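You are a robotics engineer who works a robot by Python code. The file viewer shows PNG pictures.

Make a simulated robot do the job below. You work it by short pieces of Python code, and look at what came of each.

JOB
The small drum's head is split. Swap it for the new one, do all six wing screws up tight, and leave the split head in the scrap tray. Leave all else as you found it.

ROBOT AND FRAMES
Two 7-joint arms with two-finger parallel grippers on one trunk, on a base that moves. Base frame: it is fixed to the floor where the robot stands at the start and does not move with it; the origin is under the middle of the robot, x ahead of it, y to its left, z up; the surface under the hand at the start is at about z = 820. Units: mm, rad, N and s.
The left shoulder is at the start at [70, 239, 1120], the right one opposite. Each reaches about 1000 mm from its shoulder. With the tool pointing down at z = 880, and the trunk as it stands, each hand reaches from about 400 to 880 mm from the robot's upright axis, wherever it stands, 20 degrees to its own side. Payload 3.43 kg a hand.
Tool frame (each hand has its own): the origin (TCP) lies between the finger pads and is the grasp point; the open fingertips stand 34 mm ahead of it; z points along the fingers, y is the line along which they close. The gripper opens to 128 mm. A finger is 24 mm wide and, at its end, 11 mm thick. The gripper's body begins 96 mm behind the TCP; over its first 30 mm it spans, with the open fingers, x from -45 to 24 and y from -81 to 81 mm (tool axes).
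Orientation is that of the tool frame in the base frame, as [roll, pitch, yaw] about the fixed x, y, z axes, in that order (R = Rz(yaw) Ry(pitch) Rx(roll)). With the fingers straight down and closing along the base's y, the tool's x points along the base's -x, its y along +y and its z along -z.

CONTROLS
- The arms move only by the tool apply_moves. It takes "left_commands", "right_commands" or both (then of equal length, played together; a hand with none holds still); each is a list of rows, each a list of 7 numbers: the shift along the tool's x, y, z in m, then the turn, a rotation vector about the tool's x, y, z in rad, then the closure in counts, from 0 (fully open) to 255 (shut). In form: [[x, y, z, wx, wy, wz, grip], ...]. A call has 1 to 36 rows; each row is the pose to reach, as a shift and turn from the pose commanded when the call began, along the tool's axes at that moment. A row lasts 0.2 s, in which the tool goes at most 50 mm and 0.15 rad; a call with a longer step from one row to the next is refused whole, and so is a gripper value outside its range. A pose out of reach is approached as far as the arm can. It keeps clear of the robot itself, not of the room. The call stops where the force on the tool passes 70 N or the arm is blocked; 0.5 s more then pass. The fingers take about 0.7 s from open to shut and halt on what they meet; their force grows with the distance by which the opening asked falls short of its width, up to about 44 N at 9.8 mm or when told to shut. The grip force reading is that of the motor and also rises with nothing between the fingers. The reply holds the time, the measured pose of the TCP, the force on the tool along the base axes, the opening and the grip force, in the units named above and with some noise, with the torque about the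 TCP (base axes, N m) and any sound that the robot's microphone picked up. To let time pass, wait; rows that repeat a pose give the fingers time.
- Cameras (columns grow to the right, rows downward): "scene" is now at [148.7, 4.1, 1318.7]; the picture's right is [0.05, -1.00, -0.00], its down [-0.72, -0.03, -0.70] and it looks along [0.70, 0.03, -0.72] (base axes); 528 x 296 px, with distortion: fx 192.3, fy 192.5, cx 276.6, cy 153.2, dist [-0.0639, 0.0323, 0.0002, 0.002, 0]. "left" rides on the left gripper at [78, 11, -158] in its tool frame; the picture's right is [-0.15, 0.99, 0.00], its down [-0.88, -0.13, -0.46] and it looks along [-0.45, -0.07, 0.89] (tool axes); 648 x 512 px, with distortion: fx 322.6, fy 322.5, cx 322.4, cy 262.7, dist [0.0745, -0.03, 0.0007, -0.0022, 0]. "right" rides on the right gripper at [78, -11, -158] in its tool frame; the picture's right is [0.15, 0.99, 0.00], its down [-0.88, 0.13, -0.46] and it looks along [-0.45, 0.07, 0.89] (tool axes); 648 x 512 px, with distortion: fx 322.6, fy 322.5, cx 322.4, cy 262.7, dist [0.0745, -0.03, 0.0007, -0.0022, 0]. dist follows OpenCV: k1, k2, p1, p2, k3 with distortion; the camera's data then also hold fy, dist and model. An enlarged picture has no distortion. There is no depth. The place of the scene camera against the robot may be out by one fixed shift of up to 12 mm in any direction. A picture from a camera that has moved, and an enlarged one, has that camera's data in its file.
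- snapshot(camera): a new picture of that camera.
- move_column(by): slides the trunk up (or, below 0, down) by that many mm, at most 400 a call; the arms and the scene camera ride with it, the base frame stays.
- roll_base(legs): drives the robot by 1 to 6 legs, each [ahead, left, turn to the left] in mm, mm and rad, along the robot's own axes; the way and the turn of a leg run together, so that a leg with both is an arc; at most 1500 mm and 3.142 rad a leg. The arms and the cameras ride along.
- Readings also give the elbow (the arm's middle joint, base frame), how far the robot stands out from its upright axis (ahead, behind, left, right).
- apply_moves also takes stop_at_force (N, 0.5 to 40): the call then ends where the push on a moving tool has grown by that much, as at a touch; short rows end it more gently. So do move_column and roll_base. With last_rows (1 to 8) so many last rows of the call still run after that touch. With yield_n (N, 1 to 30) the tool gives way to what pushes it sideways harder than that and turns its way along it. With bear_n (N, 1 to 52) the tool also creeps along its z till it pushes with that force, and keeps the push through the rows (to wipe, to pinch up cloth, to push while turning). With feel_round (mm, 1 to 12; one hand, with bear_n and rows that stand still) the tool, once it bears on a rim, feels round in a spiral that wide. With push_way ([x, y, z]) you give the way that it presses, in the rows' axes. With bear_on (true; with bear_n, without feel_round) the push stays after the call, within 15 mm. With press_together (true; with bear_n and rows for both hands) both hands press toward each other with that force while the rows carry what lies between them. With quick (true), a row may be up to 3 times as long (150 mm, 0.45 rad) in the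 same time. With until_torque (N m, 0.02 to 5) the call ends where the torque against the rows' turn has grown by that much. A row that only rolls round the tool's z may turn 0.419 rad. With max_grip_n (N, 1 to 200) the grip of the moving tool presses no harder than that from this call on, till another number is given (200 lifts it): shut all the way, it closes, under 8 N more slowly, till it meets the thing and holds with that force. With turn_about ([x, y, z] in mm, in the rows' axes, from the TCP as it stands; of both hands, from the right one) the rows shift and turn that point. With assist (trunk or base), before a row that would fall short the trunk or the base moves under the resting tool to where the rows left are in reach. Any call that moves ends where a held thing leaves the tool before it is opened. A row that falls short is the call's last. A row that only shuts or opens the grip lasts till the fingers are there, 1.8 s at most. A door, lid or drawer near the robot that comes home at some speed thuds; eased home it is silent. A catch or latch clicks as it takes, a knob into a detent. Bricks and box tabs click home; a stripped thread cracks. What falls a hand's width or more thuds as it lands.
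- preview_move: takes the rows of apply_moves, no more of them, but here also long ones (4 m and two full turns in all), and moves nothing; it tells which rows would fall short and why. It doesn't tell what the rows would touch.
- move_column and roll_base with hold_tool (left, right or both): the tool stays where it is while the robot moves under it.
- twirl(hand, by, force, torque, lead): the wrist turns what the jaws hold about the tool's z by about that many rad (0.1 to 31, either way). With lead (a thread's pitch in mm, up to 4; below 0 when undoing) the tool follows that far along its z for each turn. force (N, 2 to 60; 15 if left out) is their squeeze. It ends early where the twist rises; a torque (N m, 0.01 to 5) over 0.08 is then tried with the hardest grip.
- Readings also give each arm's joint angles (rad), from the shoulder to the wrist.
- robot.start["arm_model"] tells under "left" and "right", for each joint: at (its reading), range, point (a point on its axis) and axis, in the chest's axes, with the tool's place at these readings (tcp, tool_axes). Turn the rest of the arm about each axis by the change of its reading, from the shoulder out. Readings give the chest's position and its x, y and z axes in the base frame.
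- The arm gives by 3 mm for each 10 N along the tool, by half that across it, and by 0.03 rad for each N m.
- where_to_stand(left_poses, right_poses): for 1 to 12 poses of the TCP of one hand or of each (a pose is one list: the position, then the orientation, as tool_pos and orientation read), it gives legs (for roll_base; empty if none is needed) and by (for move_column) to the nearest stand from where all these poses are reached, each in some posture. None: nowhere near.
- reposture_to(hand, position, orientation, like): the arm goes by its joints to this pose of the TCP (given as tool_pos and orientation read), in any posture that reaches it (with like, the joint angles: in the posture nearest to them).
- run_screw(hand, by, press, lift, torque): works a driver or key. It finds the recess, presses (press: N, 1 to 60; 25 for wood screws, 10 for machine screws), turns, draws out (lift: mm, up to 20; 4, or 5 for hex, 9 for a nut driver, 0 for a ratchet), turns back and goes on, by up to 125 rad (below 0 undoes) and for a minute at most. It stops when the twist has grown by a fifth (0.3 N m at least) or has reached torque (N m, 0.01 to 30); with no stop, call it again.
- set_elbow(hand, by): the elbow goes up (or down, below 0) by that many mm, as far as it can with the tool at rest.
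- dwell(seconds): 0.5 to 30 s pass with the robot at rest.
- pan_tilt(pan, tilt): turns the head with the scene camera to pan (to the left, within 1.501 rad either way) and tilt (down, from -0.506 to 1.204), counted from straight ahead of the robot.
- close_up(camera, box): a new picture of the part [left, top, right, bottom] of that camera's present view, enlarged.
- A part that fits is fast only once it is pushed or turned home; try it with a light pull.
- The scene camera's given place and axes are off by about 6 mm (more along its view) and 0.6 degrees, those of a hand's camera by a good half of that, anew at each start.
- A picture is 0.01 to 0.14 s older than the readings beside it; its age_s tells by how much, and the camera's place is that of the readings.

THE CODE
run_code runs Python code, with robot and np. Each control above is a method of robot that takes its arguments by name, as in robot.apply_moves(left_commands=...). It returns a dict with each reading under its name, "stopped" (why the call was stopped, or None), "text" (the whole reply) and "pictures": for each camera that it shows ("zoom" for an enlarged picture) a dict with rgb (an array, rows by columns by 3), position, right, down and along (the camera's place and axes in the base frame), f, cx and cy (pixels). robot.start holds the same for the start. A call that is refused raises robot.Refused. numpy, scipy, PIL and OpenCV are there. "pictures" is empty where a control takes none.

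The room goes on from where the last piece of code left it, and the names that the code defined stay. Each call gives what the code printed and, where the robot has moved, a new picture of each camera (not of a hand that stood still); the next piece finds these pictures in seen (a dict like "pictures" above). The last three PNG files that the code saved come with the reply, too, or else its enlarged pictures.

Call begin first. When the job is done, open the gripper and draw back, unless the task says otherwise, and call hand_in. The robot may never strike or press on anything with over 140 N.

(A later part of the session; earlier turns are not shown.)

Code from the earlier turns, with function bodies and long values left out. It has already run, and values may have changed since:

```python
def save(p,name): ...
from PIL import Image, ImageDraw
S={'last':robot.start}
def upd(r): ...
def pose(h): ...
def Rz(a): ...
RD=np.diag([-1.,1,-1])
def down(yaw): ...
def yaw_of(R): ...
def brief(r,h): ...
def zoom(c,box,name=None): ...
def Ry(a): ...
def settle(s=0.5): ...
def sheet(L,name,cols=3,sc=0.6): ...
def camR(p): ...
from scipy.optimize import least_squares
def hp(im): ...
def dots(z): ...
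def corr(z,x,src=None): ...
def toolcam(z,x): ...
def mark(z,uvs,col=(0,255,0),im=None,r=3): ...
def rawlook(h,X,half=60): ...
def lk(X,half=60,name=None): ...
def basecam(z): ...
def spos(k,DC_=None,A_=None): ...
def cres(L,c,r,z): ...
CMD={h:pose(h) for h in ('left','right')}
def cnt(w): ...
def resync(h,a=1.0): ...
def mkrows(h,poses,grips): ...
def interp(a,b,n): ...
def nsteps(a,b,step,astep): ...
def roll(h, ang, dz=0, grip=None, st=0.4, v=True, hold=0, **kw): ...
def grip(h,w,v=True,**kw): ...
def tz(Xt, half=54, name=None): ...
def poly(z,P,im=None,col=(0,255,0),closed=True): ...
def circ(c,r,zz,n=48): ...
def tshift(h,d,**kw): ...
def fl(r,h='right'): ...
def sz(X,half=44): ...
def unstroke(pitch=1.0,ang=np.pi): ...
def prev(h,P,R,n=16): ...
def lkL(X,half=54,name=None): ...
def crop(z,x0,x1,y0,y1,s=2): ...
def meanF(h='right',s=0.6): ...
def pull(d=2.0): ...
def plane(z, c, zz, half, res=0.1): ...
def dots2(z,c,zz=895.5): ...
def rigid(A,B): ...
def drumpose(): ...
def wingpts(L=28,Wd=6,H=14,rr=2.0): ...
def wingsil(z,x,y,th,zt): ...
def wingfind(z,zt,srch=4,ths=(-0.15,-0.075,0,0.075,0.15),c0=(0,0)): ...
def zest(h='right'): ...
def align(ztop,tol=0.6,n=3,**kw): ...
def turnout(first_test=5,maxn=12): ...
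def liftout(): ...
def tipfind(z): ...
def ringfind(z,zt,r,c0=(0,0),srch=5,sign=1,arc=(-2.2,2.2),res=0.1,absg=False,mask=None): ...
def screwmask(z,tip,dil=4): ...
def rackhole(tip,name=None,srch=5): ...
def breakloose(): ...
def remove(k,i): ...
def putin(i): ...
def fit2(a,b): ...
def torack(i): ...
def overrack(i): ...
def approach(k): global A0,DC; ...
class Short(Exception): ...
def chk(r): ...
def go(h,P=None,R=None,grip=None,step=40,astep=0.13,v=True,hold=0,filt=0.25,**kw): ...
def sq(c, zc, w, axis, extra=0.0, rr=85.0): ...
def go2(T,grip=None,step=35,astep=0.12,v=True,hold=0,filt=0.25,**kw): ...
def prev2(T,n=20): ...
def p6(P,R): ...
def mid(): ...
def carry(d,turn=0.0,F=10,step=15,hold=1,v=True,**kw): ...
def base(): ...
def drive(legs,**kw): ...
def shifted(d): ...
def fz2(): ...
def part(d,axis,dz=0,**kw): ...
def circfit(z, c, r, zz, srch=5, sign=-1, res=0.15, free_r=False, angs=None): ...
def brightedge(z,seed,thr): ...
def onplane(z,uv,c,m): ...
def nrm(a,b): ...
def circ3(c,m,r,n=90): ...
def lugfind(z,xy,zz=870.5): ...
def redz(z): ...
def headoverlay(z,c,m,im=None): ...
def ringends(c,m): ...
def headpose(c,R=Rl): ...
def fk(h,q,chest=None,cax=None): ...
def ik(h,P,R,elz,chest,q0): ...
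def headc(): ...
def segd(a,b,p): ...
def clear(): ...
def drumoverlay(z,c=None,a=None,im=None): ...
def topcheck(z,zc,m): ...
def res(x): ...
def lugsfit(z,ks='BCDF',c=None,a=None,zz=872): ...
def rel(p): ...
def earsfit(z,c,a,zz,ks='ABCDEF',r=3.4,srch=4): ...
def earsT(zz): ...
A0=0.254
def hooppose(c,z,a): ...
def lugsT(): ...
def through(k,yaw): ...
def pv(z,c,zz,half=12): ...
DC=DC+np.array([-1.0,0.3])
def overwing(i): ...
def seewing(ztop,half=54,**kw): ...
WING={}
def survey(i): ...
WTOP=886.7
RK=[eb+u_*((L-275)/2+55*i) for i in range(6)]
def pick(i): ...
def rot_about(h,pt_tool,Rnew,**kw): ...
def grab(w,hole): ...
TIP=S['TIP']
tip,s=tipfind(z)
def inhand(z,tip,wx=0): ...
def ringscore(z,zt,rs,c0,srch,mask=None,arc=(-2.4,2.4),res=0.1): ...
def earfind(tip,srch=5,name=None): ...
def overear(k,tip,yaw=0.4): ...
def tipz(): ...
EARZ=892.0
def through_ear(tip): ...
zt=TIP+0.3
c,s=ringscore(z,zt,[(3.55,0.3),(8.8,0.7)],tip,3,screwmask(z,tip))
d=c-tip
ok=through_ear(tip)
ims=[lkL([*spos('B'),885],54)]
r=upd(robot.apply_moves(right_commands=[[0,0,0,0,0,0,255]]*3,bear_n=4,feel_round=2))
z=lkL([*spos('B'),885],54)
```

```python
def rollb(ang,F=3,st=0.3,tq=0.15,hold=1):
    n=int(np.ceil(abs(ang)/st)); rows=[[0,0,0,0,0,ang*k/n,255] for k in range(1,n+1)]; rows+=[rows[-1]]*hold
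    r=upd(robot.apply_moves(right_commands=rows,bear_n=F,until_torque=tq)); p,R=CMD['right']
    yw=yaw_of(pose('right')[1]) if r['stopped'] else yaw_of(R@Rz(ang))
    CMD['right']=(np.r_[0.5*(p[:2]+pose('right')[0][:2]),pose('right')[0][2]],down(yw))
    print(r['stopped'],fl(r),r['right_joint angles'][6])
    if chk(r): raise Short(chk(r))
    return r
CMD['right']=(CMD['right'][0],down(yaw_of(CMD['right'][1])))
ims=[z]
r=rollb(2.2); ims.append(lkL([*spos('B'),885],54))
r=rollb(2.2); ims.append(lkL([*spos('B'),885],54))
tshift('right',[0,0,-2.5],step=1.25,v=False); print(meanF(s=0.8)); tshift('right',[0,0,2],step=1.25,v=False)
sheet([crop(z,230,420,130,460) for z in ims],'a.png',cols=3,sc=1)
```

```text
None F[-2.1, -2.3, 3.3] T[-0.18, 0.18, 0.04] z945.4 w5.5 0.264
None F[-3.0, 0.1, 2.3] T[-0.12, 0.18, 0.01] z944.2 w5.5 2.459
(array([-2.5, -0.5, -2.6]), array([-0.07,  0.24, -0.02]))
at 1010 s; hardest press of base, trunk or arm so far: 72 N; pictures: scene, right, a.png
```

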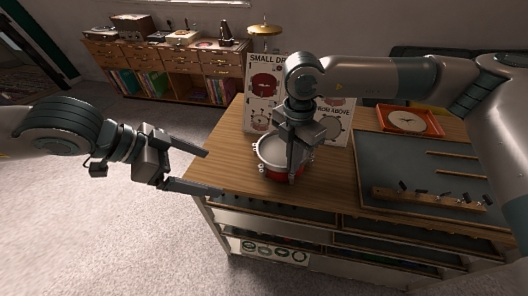

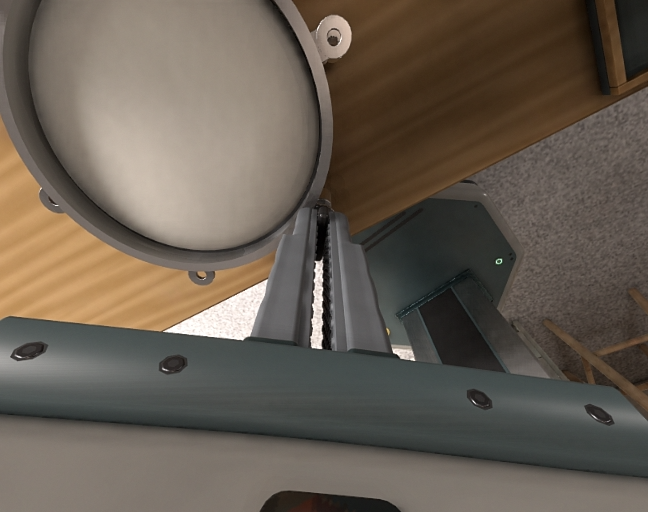

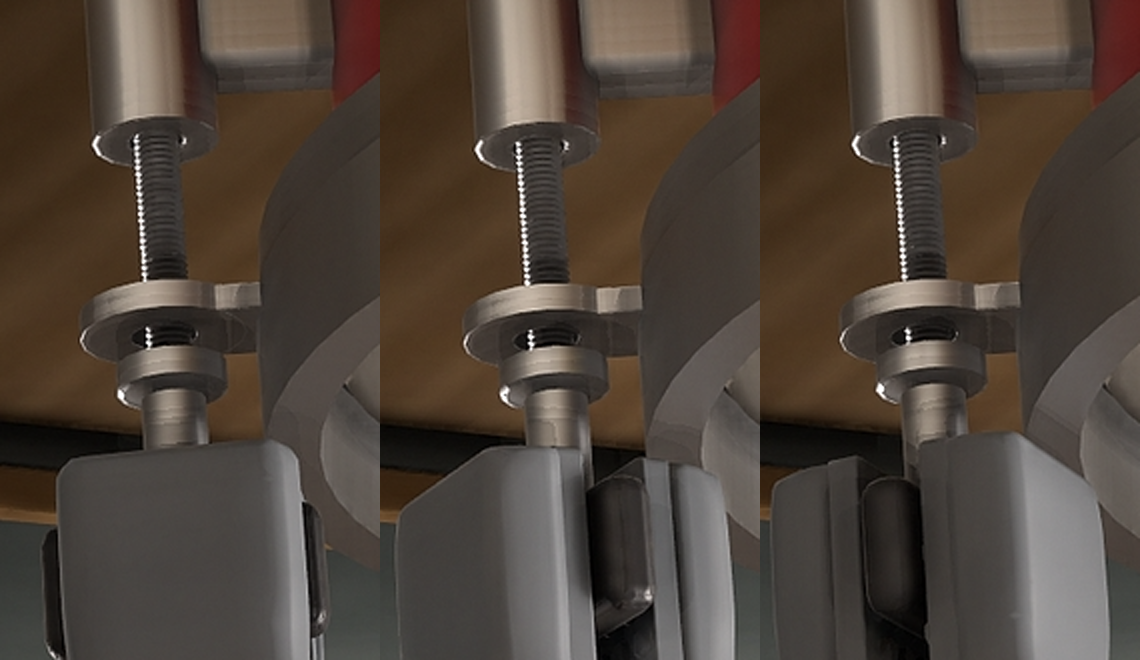

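```python
TURN={'B':4.4}
def back(ang=np.pi,z=945.5):
    grip('right',40,v=False); roll('right',-ang,dz=CMD['right'][0][2]-z,v=False); grip('right',0,v=False)
def fwd(k,ang,tq=0.12,st=0.35):
    y0=yaw_of(CMD['right'][1])
    r=roll('right',ang,dz=ang/2/np.pi,st=st,hold=1,v=False,until_torque=tq)
    if chk(r): raise Short(chk(r))
    if r['stopped']: ang=(y0-yaw_of(pose('right')[1]))%(2*np.pi)
    TURN[k]+=ang; print(k,'turns %.2f'%(TURN[k]/2/np.pi),r['stopped'],fl(r)); return r
def uyaw():
    y=yaw_of(CMD['right'][1]); return y-2*np.pi if y>1.2 else y
def rundown(k,turns=3.1):
    while TURN[k]<turns*2*np.pi-0.3:
        back(); a=min(uyaw()+2.64,np.pi,turns*2*np.pi-TURN[k])
        r=fwd(k,a)
        if r['stopped']: return False
    return True
WYAW={}
def leave(k):
    WYAW[k]=(uyaw(),CMD['right'][0][:2].copy(),A0)
    grip('right',40,v=False); tshift('right',[0,0,-45],step=12,v=False)
print(rundown('B'))
z=lkL([*spos('B'),885],54); sheet([crop(z,230,420,130,460)],'a.png',cols=1,sc=1)
leave('B')
```

```text
B turns 0.98 None F[-2.5, -2.6, -0.1] T[-0.17, 0.24, 0.01] z944.5 w5.2
B turns 1.48 None F[-2.5, 1.5, -0.1] T[-0.14, 0.22, 0.0] z944.0 w5.5
B turns 1.98 None F[-2.5, 1.2, 0.8] T[-0.13, 0.24, 0.03] z945.1 w5.3
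B turns 2.48 None F[0.8, -1.9, -0.4] T[-0.11, 0.2, -0.04] z944.0 w5.2
B turns 2.98 None F[-2.7, -0.3, 0.1] T[-0.17, 0.28, 0.03] z943.9 w5.4
B turns 3.10 None F[-0.4, 1.0, -0.2] T[-0.17, -0.04, 0.02] z943.6 w5.2
True
at 1045 s; hardest press of base, trunk or arm so far: 72 N; pictures: scene, right, a.png
```

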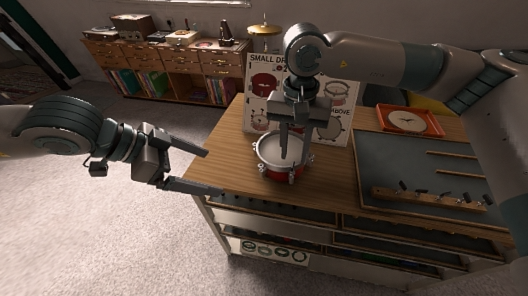

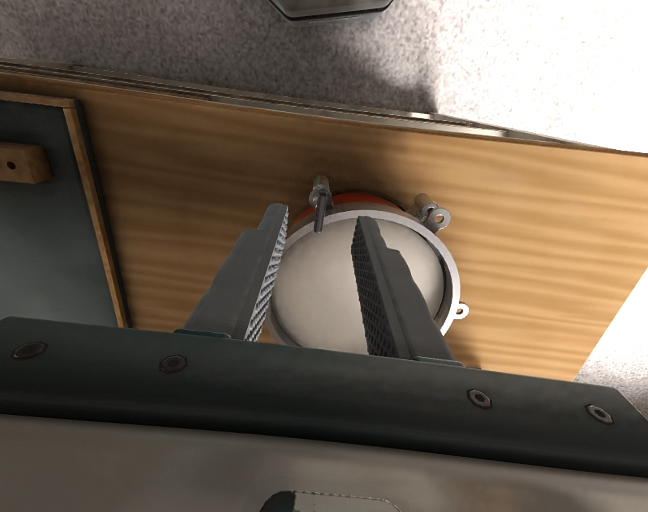

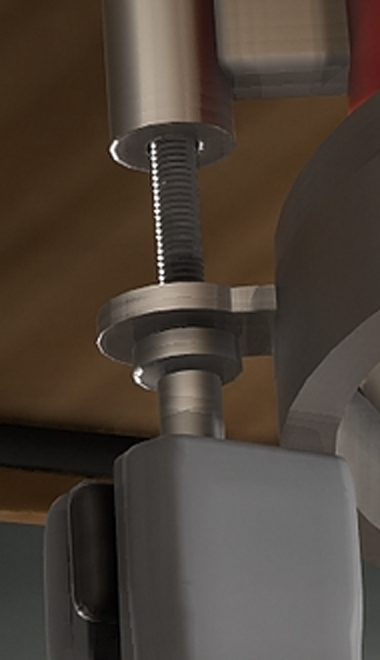

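```python
def remeasure(name='c.png'):
    global DC,A0
    p=CMD['right'][0]; go('right',[p[0],p[1],1010],v=False)
    go('right',[DC[0]+5,DC[1],1020],down(-0.3),grip=0,v=False); settle()
    z=lk([*DC,893],175); P={}
    for k in 'ABCDEF':
        c,s=ringscore(z,893,[(8.8,1.0)] if k in TURN else [(3.55,.5),(8.8,.5)],spos(k),7,arc=(-3.1,3.1),res=0.15); P[k]=(c,s)
    def res(x): return np.concatenate([(spos(k,x[:2],x[2])-v[0])*(0.4 if k in TURN else 1) for k,v in P.items()])
    s=least_squares(res,[*DC,A0],loss='cauchy',f_scale=0.4); DC=s.x[:2];A0=s.x[2]
    print('drum',DC,np.degrees(A0),np.round(np.linalg.norm(s.fun.reshape(-1,2),axis=1),1))
    im=poly(z,circ(DC,85.5,905,90))
    for k in 'ABCDEF': im=poly(z,circ(spos(k),8.8,893),im,(255,0,0))
    Image.fromarray(im).save(name); return z
def pick(i):
    p=CMD['right'][0]
    if p[2]<1000: go('right',[p[0],p[1],1000],v=False)
    ps,yw=WING[i]
    if yw<-2.9: yw+=np.pi
    ps=ps+[1.3,-0.5]
    go('right',[*ps,1000],down(yw),grip=cnt(34),v=False)
    go('right',[*ps,940],step=20,v=False); settle()
    w,s,im=seewing(WTOP,srch=5,ths=np.arange(-0.3,0.31,0.06)); print('fine',w,round(s,2)); Image.fromarray(im).save('a.png')
    if s<0.15: return False
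    p,R=CMD['right']; ps=p+R@[w[0],w[1],0]
    r=go('right',[*ps[:2],WTOP+19],R@Rz(w[2]),step=8,stop_at_force=3,v=False)
    if r['stopped']: brief(r,'right'); return False
    for k in range(3):
        settle(); w,s,im=seewing(WTOP,srch=7); p,R=CMD['right']; pm=0.5*(p+pose('right')[0])
        hole=(R.T@(np.r_[RK[i],pm[2]]-pm))[:2]; d=np.array([w[0],hole[1]]); print('wing',w,round(s,2),'hole',hole)
        if np.linalg.norm(d)<0.8 and abs(w[2])<0.07 or k==2: break
        go('right',p+R@np.r_[d*(1 if np.linalg.norm(d)>2.5 else .7),0],R@Rz(w[2]*0.6),filt=0,v=False)
    Image.fromarray(im).save('b.png'); S['w']=w; S['hole']=hole
    if s<0.13 or np.linalg.norm(d)>1.6: return False
    return grab(w,hole)
def checkhand():
    global TIP,tip
    TIP=S['TIP']; z=tz([0,0,TIP-30]); tip,s=tipfind(z); print('TIP',TIP,tip,s)
    Image.fromarray(inhand(z,tip)).save('a.png'); return s>0.4 and np.linalg.norm(tip)<2.2
remeasure()
print(pick(1) and checkhand())
```

```text
drum [595.498 -20.375] 15.240851810799333 [0.8 0.3 0.6 0.5 0.8 0.9]
fine [ 1.455  0.789 -0.033] 0.28
wing [ 0.475  0.132 -0.006] 0.27 hole [4.735 2.887]
wing [-0.498 -2.847  0.005] 0.29 hole [ 4.323 -0.161]
lean deg 6.252722425221218
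right stop: None t 1056.9 pos [465.5, -359.4, 904.3] ori [3.137, -0.106, -3.054] F [-0.6, -0.5, -0.3] T [0.02, 0.0, -0.02] w 5.7 gf 43.8
[ 0.3  0.5 -0.5] [ 0.    0.02 -0.01]
TIP 79.27538396417708 [-0.5  0.3] 0.4994389281918574
True
at 1063 s; hardest press of base, trunk or arm so far: 72 N; pictures: scene, right, c.png, b.png, a.png
```

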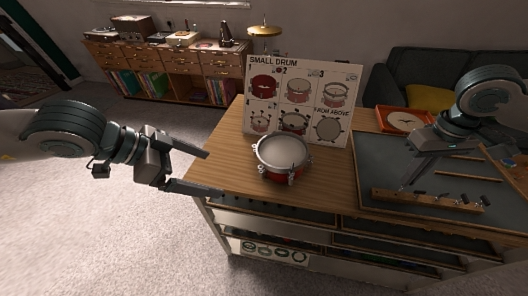

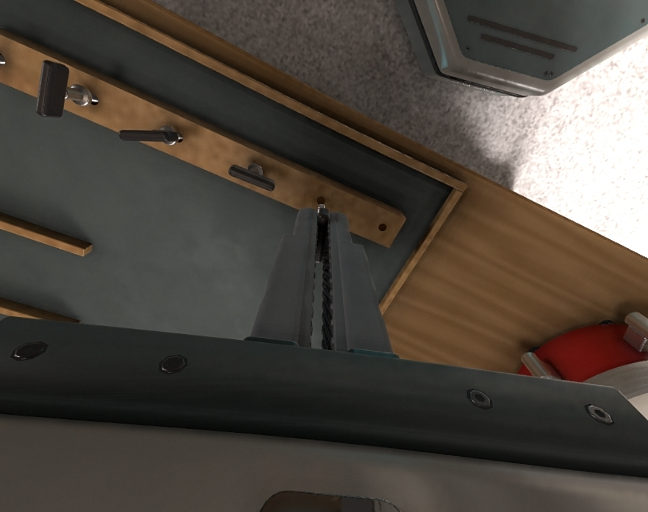

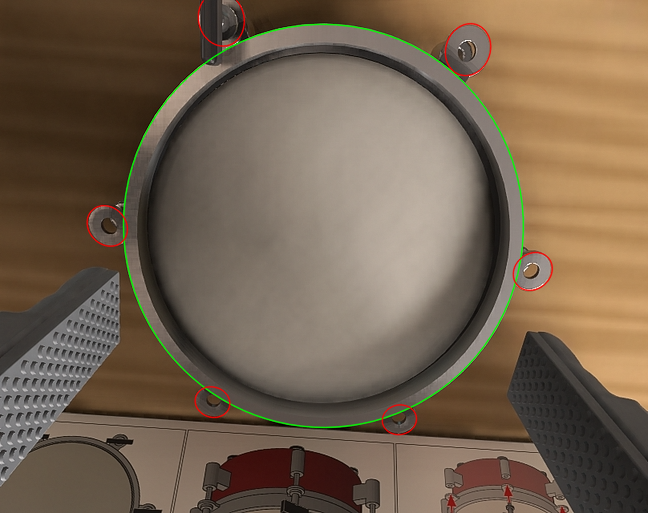

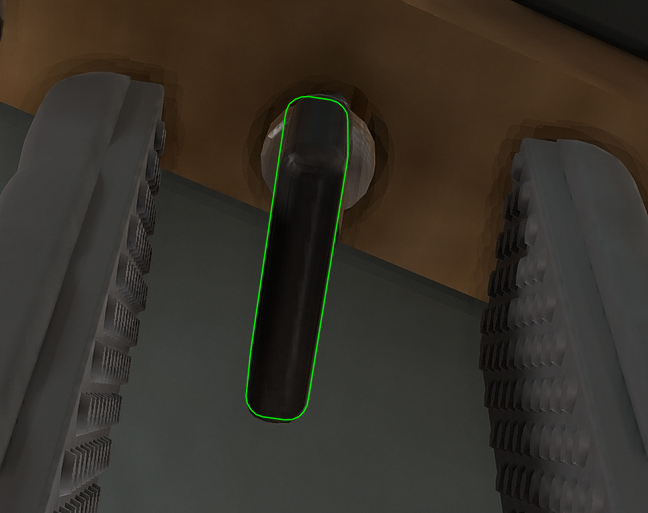

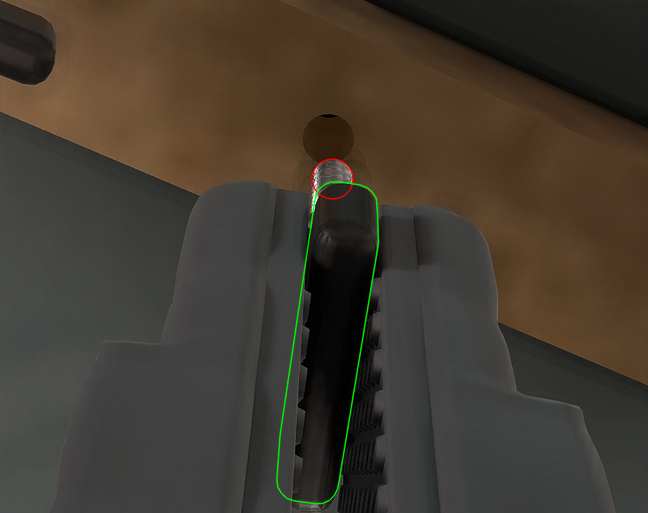

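```python
def intolug():
    r=go('right',[*CMD['right'][0][:2],861+TIP],step=1,stop_at_force=2.5,filt=0,v=False); z0=tipz(); print('stop at',round(z0,1),bool(r['stopped']))
    if z0>866.3:
        r=upd(robot.apply_moves(right_commands=[[0,0,0,0,0,0,255]]*3,bear_n=4,feel_round=2.5)); R=CMD['right'][1]; resync('right'); CMD['right']=(CMD['right'][0],down(yaw_of(R)))
        print([l for l in r['text'].split('\n') if 'went' in l or 'stopped' in l],round(tipz(),1),fl(r))
    return tipz()<866.3
ok=overear('E',tip) and through_ear(tip) and intolug(); print(ok)
z=sz([*spos('E'),900]); save(z,'c.png')
```

```text
ear [-0.1 -0.4] 0.41
[-0.4  1. ] 0.29
[0.3 0.2] 0.33
stop at 866.6 True
['the right tool went since the first touch: [2.9, -3.8, -0.2]'] 865.5 F[-4.6, -2.1, 3.9] T[-0.11, 0.07, 0.03] z944.8 w5.7
True
at 1095 s; hardest press of base, trunk or arm so far: 72 N; pictures: scene, right, a.png, b.png, c.png
```

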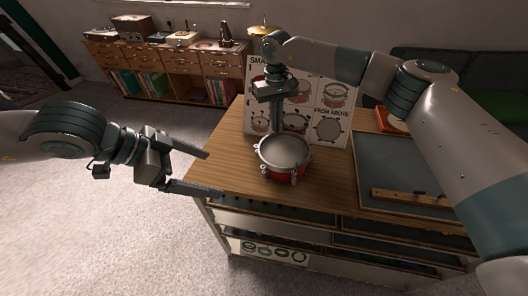

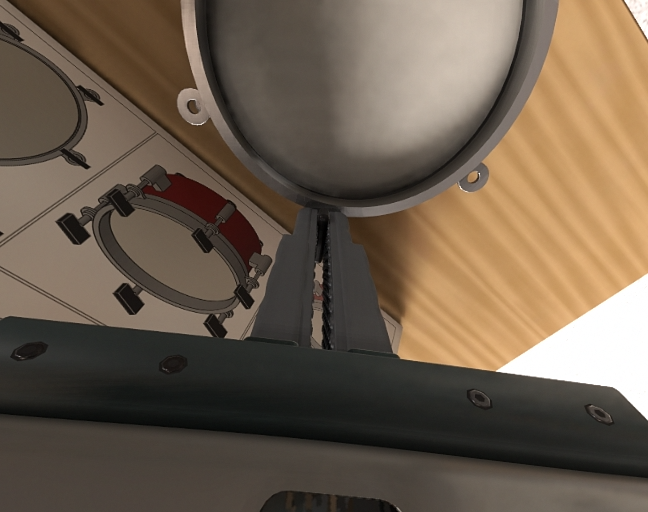

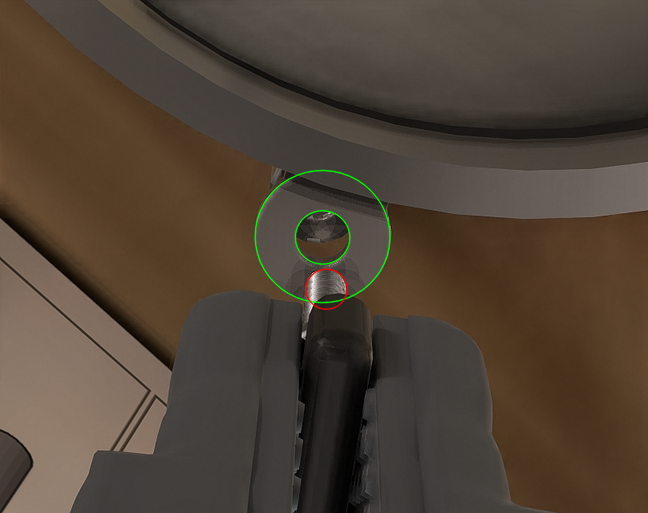

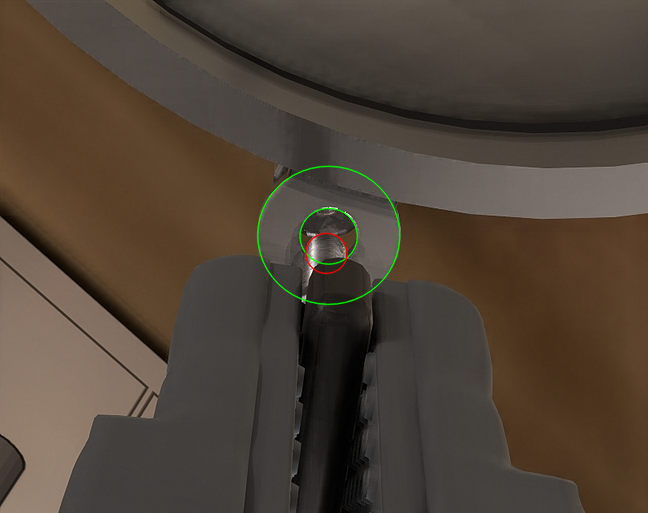

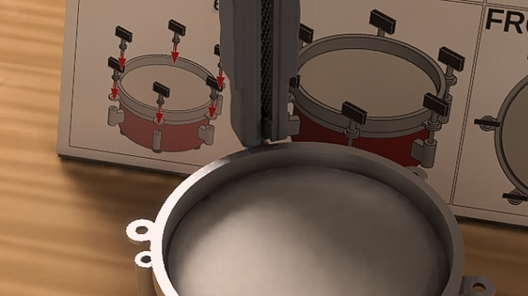

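```python
print(r['text'][-300:] if 0 else S['last']['stopped'])
tshift('right',[0,0,-0.8],v=False); print(meanF())
RvE=Rz(-1.2)@Ry(-0.7)@RD; PvE=np.array([610,215,965.])
print(prev('left',PvE,RvE))
go('left',[500,240,1000],v=False); go('left',PvE,RvE,step=20); settle(); print(S['last']['left_elbow'])
z=lkL([*CMD['right'][0][:2],885],54,'a.png')
```

```text
None
(array([-3.4, -0.3,  2.2]), array([ 0.03, -0.01, -0.04]))
left hand would fall short: row 4, 5, 6, 7, 8, 9, 10, 11, 12, 13, 14, 15, 16 (row 4: joint 7 at its end (1 is at the shoulder); short by 5.0 mm and 0.0 rad; another posture of the arm reaches the last pose; with assist the robot looks for a place from which the rows are in reach)
Traceback (most recent call last):
  File "code132", line 6, in <module>
    go('left',[500,240,1000],v=False); go('left',PvE,RvE,step=20); settle(); print(S['last']['left_elbow'])
    ~~^^^^^^^^^^^^^^^^^^^^^^^^^^^^^^^
  File "code64", line 15, in go
    if sh: raise Short(sh)
           ^^^^^^^^^^^^^^^
Short: left hand out of reach, approached as far as the arm can: row 2 (row 2: joint 7 at its end (1 is at the shoulder); short by 11.0 mm and 0.017 rad)
at 1099 s; hardest press of base, trunk or arm so far: 72 N; pictures: scene, left
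```

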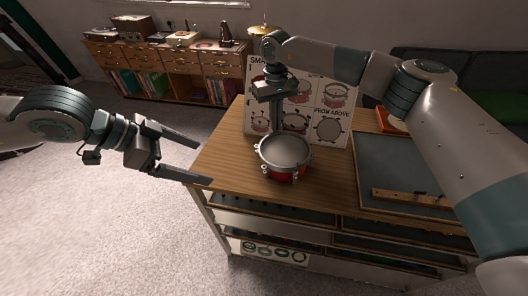

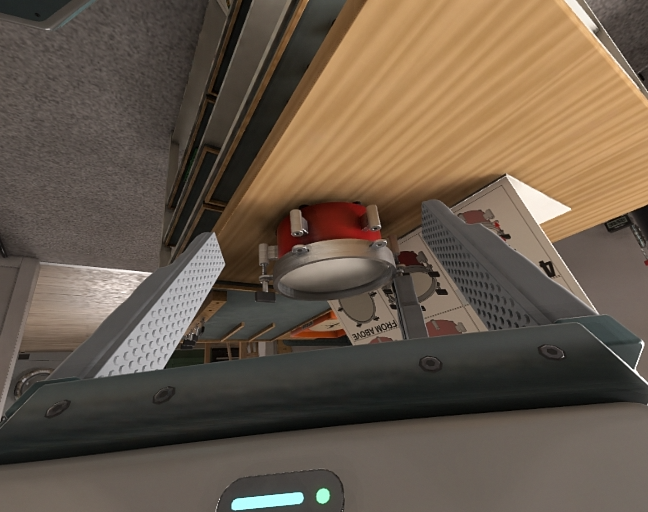

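```python
for yw,P_ in ((-0.75,[660,240,965]),(-0.6,[680,250,970]),(-0.45,[700,260,980])):
    R_=Rz(yw)@Ry(-0.7)@RD; t=prev('left',P_,R_); print(t[:150])
    if 'every row' in t:
        go('left',P_,R_,grip=255,step=20); settle(); print(S['last']['left_elbow']); break
z=lkL([*CMD['right'][0][:2],885],54,'a.png')
```

```text
every row is in reach
left stop: None t 1101.5 pos [661.1, 239.3, 964.3] ori [-3.137, 0.698, 2.393] F [-0.5, -0.4, 0.0] T [-0.03, 0.0, 0.0] w 0.1 gf 32.6
[322.6, 598.1, 1136.0]
at 1102 s; hardest press of base, trunk or arm so far: 72 N; pictures: scene, left, a.png
```

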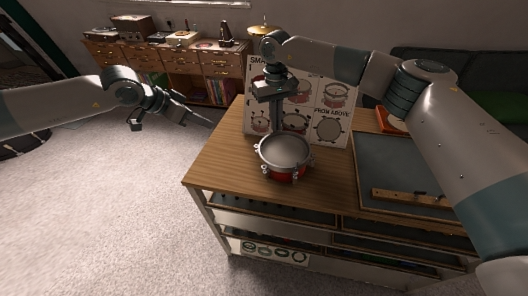

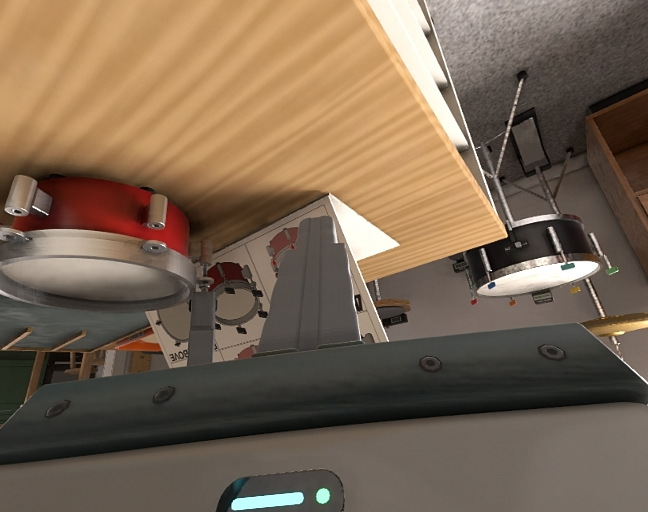

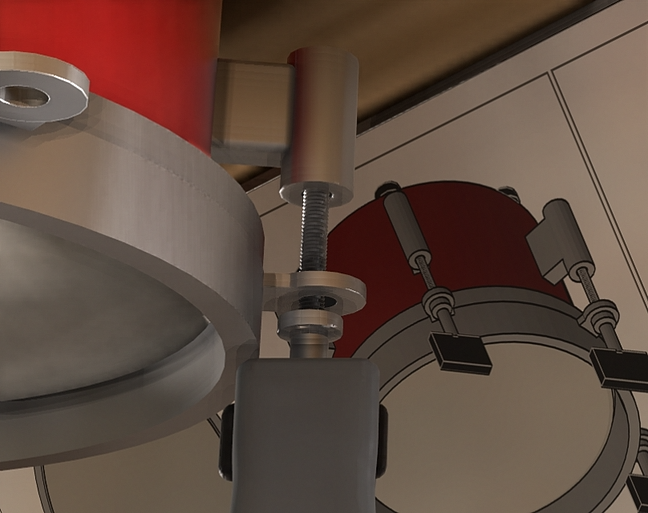

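```python
def start(k):
    CMD['right']=(CMD['right'][0],down(yaw_of(CMD['right'][1])))
    for j in range(2):
        r=rollb(2.1)
        if r['stopped']: return False
    TURN[k]=4.2
    tshift('right',[0,0,-3],step=1.5,v=False); f,t=meanF(s=0.8); print('pull',f); tshift('right',[0,0,2.2],step=1.25,v=False)
    return f[2]<-1.5
ims=[z]
ok=start('E') and rundown('E'); print(ok)
ims.append(lkL([*CMD['right'][0][:2],885],54)); sheet([crop(z,220,410,130,460) for z in ims],'a.png',cols=2,sc=1)
if ok: leave('E'); remeasure()
```

```text
None F[-2.6, -1.1, 3.9] T[0.14, 0.04, 0.03] z943.4 w5.7 -0.367
None F[-4.1, -0.8, 4.6] T[-0.06, -0.02, 0.03] z942.8 w5.7 1.742
pull [-3.7 -0.4 -0.5]
False
at 1108 s; hardest press of base, trunk or arm so far: 72 N; pictures: scene, right, a.png
```

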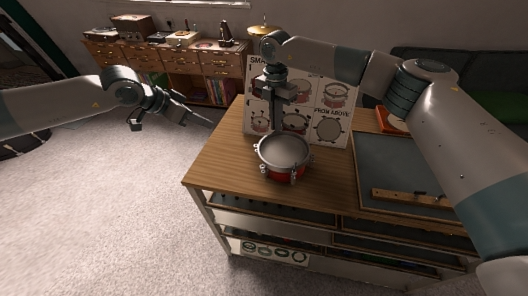

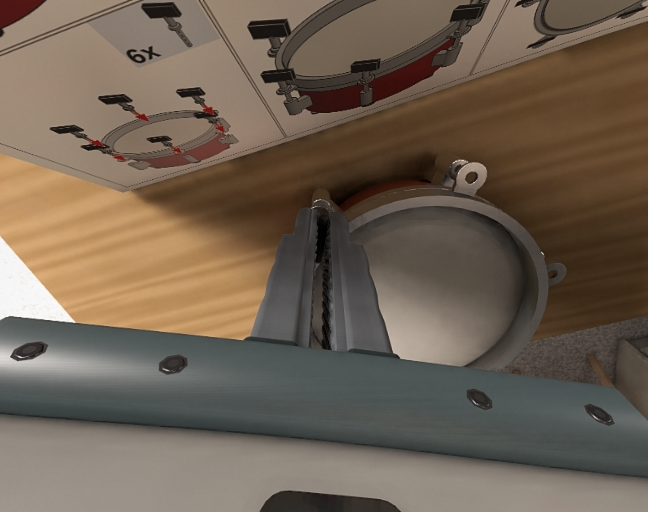

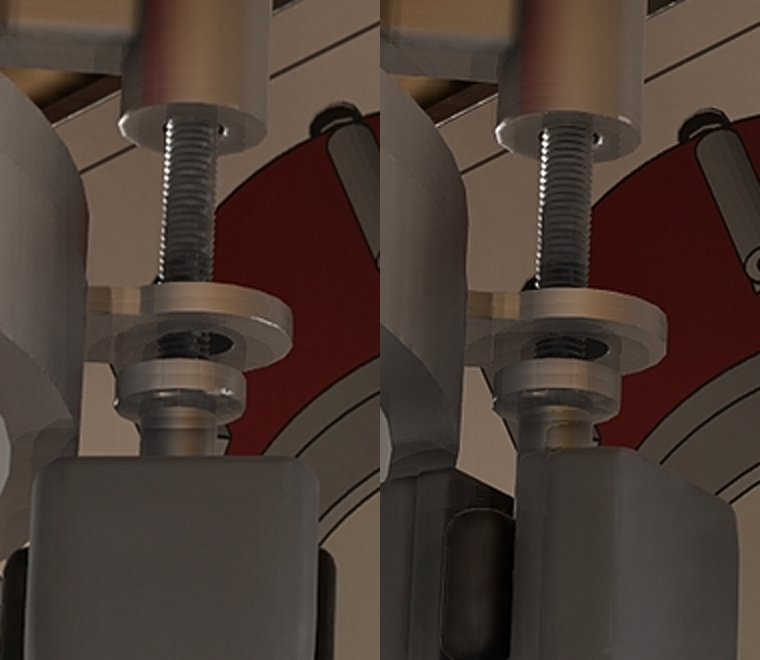

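```python
ims=[]
print(meanF())
for d in (2.2,1.5,1.5):
    tshift('right',[0,0,-d],step=1.2,v=False); f,t=meanF(s=0.8); print(f,pose('right')[0]); ims.append(lkL([*CMD['right'][0][:2],885],54)); 
    if f[2]<-2.5: break
sheet([crop(z,220,410,130,460) for z in ims],'a.png',cols=3,sc=1)
```

```text
(array([-3.5, -1.4,  2. ]), array([-0.01, -0.02,  0.02]))
[-3.8 -0.7 -1.9] [692.5   2.9 942.9]
[-1.9 -0.9 -4.9] [693.8   3.1 943.7]
at 1112 s; hardest press of base, trunk or arm so far: 72 N; pictures: scene, a.png
```

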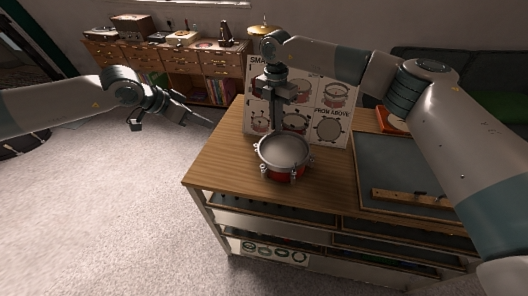

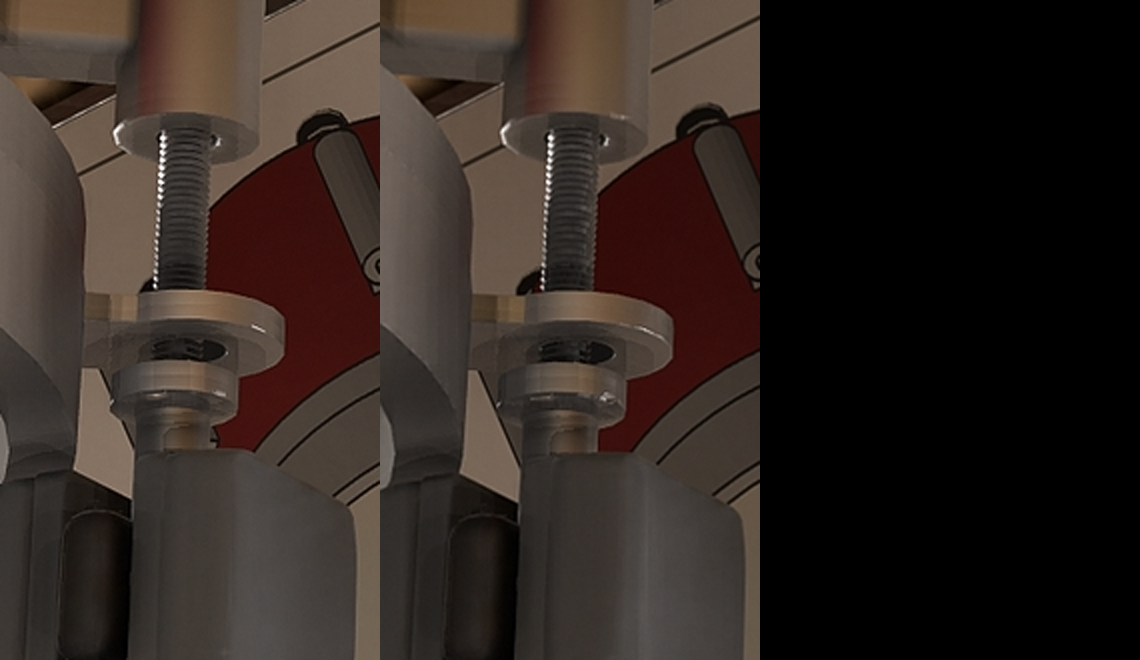

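```python
def start(k):
    CMD['right']=(CMD['right'][0],down(yaw_of(CMD['right'][1])))
    for j in range(2):
        r=rollb(2.1)
        if r['stopped']: return False
    TURN[k]=4.2; tot=0
    for d in (3,1.5,1.5):
        tshift('right',[0,0,-d],step=1.5,v=False); tot+=d; f,t=meanF(s=0.8); print('pull',f)
        if f[2]<-2.5: break
    tshift('right',[0,0,1.5 if f[2]<-2.5 else tot],step=1.25,v=False)
    return f[2]<-2.5
tshift('right',[0,0,2],step=1.2,v=False)
ok=rundown('E'); print(ok)
z=lkL([*CMD['right'][0][:2],885],54); sheet([crop(z,220,410,130,460)],'a.png',cols=1,sc=1)
if ok: leave('E'); remeasure()
```

```text
E turns 0.98 None F[3.5, 0.0, 0.4] T[0.04, -0.04, 0.03] z943.4 w5.5
E turns 1.48 None F[2.3, 2.3, -0.3] T[0.22, -0.23, 0.05] z943.7 w5.2
E turns 1.98 None F[1.5, -0.5, 0.7] T[0.02, -0.17, 0.03] z943.6 w5.6
E turns 2.48 None F[2.3, 0.9, 0.0] T[0.2, -0.29, 0.06] z944.3 w5.1
E turns 2.98 None F[1.9, -1.3, -0.1] T[0.12, -0.31, 0.01] z942.9 w5.4
E turns 3.10 None F[1.2, 0.4, 0.4] T[0.01, -0.06, 0.01] z944.8 w5.3
True
drum [601.569 -23.365] 15.865546525403877 [0.2 1.5 1.3 0.7 0.3 0.2]
at 1150 s; hardest press of base, trunk or arm so far: 72 N; pictures: scene, right, a.png, c.png
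```

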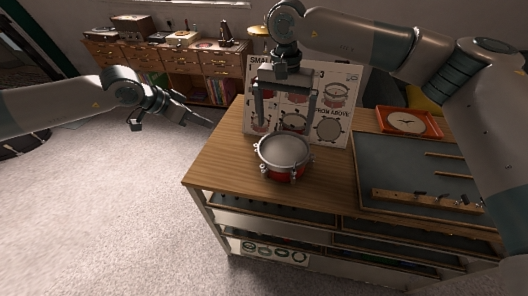

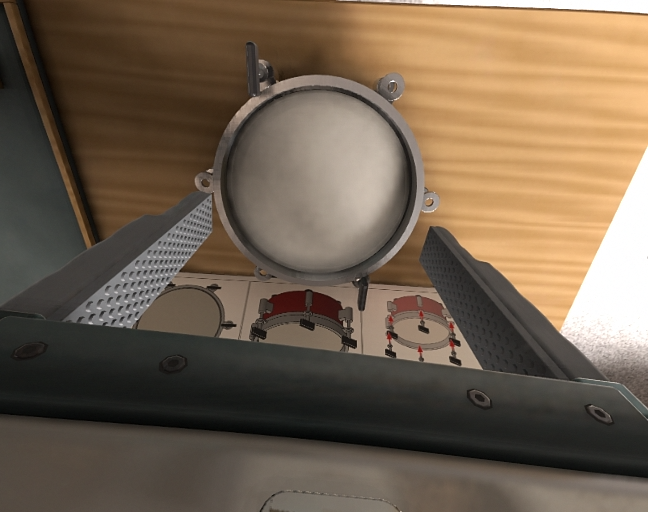

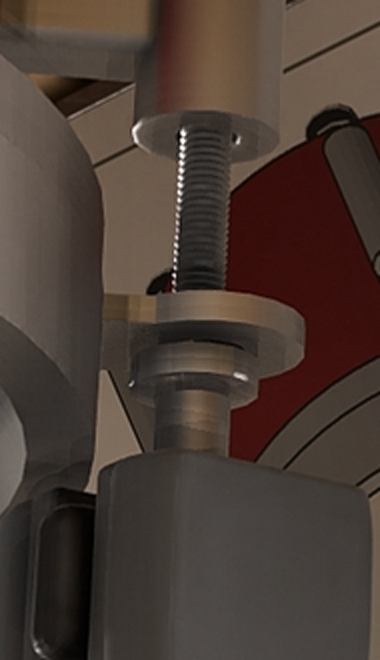

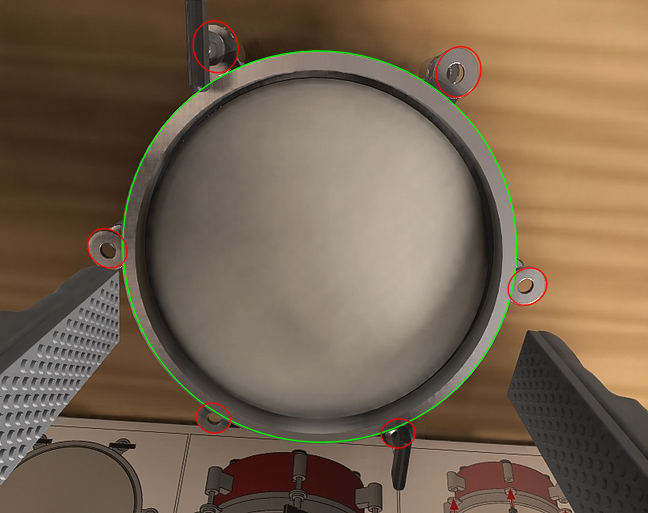

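```python
def intolug():
    base_=CMD['right'][0][:2].copy(); zs=[]
    for off in [(0,0),(-0.9,-0.2),(0.9,0.2),(0,1),(0,-1),(-1.3,0.9),(-1.3,-1.1),(1.3,-0.9),(1.3,1.1)]:
        if zs: go('right',[*(base_+off),CMD['right'][0][2]+0.8],filt=0,v=False)
        r=go('right',[*(base_+off),861+TIP],step=1,stop_at_force=2.5,filt=0,v=False); z0=tipz(); zs.append(z0); print('off',off,'stop at',round(z0,1),bool(r['stopped']),fl(r))
        if z0<867.4 or z0<max(zs)-2.2: return True
    return False
def fit_screw(i,k):
    if not(pick(i) and checkhand()): return 'pick'
    if not overear(k,tip): return 'ear'
    if not through_ear(tip): return 'through'
    if not intolug(): return 'lug'
    return 'in'
st=fit_screw(2,'C'); print(st)
z=lkL([*CMD['right'][0][:2],885],54,'c.png')
```

```text
fine [-2.134  1.243  0.046] 0.31
wing [ 0.715 -0.015  0.022] 0.28 hole [-2.776  4.291]
wing [ 0.492 -4.74  -0.009] 0.29 hole [-3.357 -0.262]
lean deg -4.999795826818887
right stop: None t 1160.2 pos [448.6, -407.1, 905.5] ori [-3.139, 0.088, 1.363] F [0.9, -0.1, -0.4] T [-0.02, -0.03, 0.03] w 5.6 gf 43.4
[-0.4  0.3  0.2] [0.01 0.   0.04]
TIP 79.53606603931212 [-1.   0.4] 0.49941951271695495
ear [ 0.3 -0.3] 0.42
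[ 0.4 -0.4] 0.35
[ 0.4 -0.4] 0.35
[ 0.4 -0.4] 0.35
[-1.   0.2] 0.33
ear
at 1178 s; hardest press of base, trunk or arm so far: 72 N; pictures: scene, right, a.png, b.png, c.png
```

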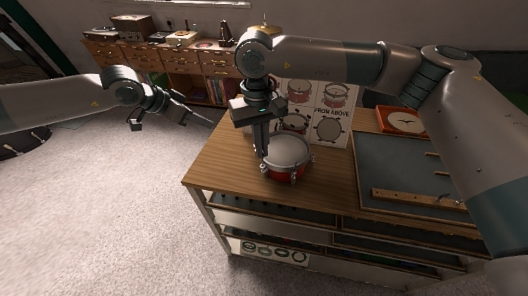

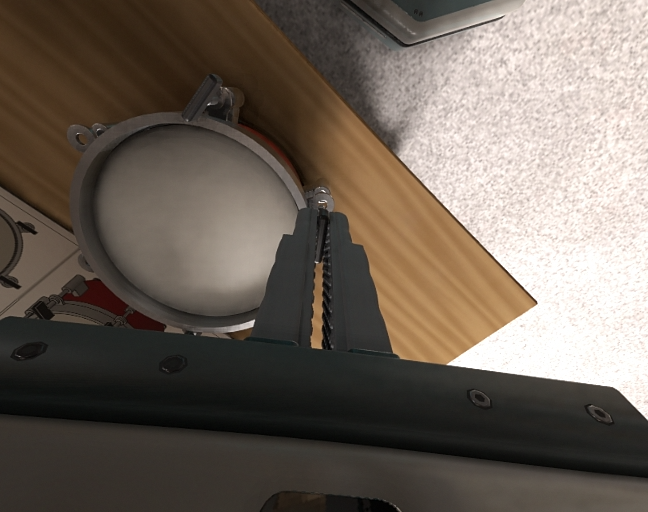

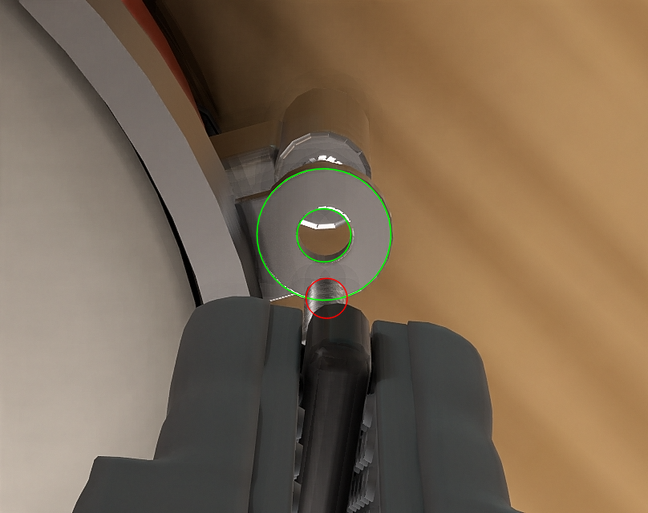

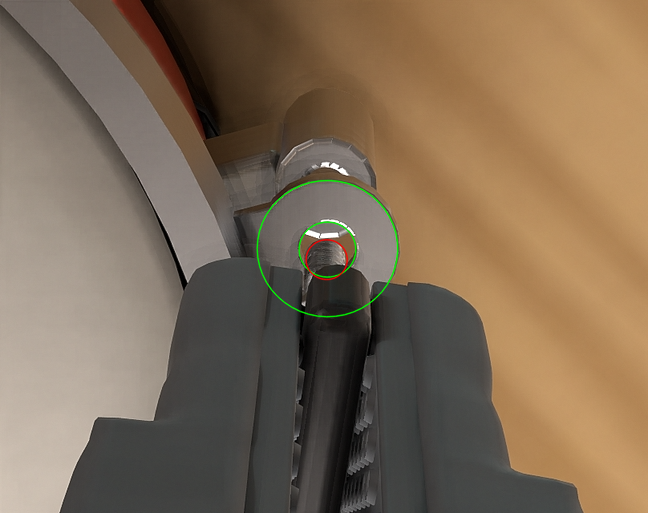

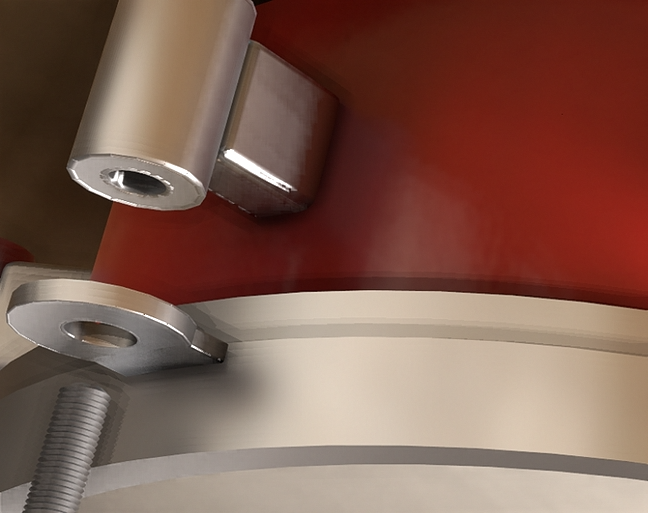

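```python
ims=[]
for a in (170,120,95,40):
    X=np.r_[DC+85*np.array([np.cos(np.radians(a)),np.sin(np.radians(a))]),892]
    ims.append(lkL(X,54))
sheet(ims,'a.png',cols=2,sc=0.85)
zoom('scene',[245,125,325,185],'b.png');
```

```text
at 1178 s; hardest press of base, trunk or arm so far: 72 N; pictures: a.png, b.png
```

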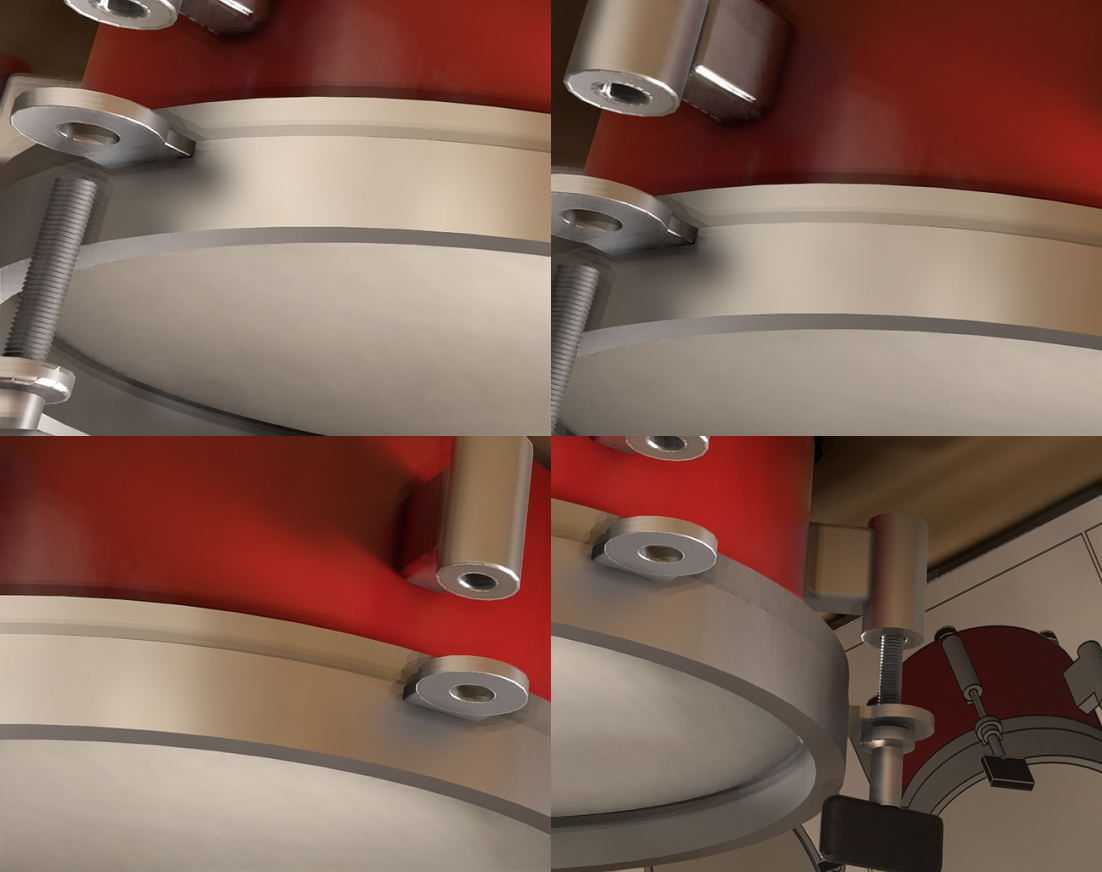

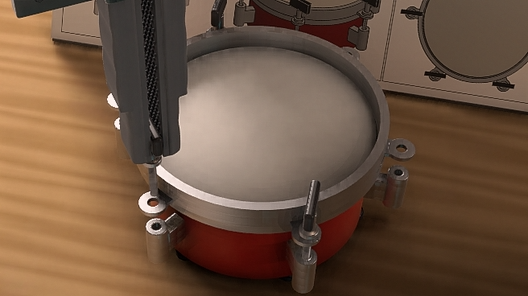

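```python
def overear(k,tip,yaw=0.4):
    p=CMD['right'][0]; go('right',[p[0],p[1],1030],v=False)
    if p[1]<-250: go('right',[520,-230,1030],down(-0.3),v=False)
    go('right',[*spos(k),1030],down(yaw),v=False)
    r=go('right',[*spos(k),EARZ+TIP+22],step=10,v=False); settle()
    c,s=earfind(tip,6,'a.png'); print('ear',c,round(s,2))
    if s<0.12: return False
    d=c-tip; tshift('right',[d[0],d[1],16],step=8,v=False); settle()
    for j in range(3):
        c,s=earfind(tip,3,'b.png'); d=c-tip; print(d,round(s,2))
        if np.linalg.norm(d)<0.7 or s<0.1: break
        tshift('right',[0.6*d[0],0.6*d[1],0],v=False); settle()
    return np.linalg.norm(d)<1.5 and s>=0.1
ok=through_ear(tip) and intolug(); print(ok)
z=lkL([*CMD['right'][0][:2],885],54,'c.png')
```

```text
off (0, 0) stop at 864.5 True F[0.1, 0.2, -0.4] T[0.01, -0.01, -0.02] z944.0 w5.6
True
at 1184 s; hardest press of base, trunk or arm so far: 72 N; pictures: scene, right, c.png
```

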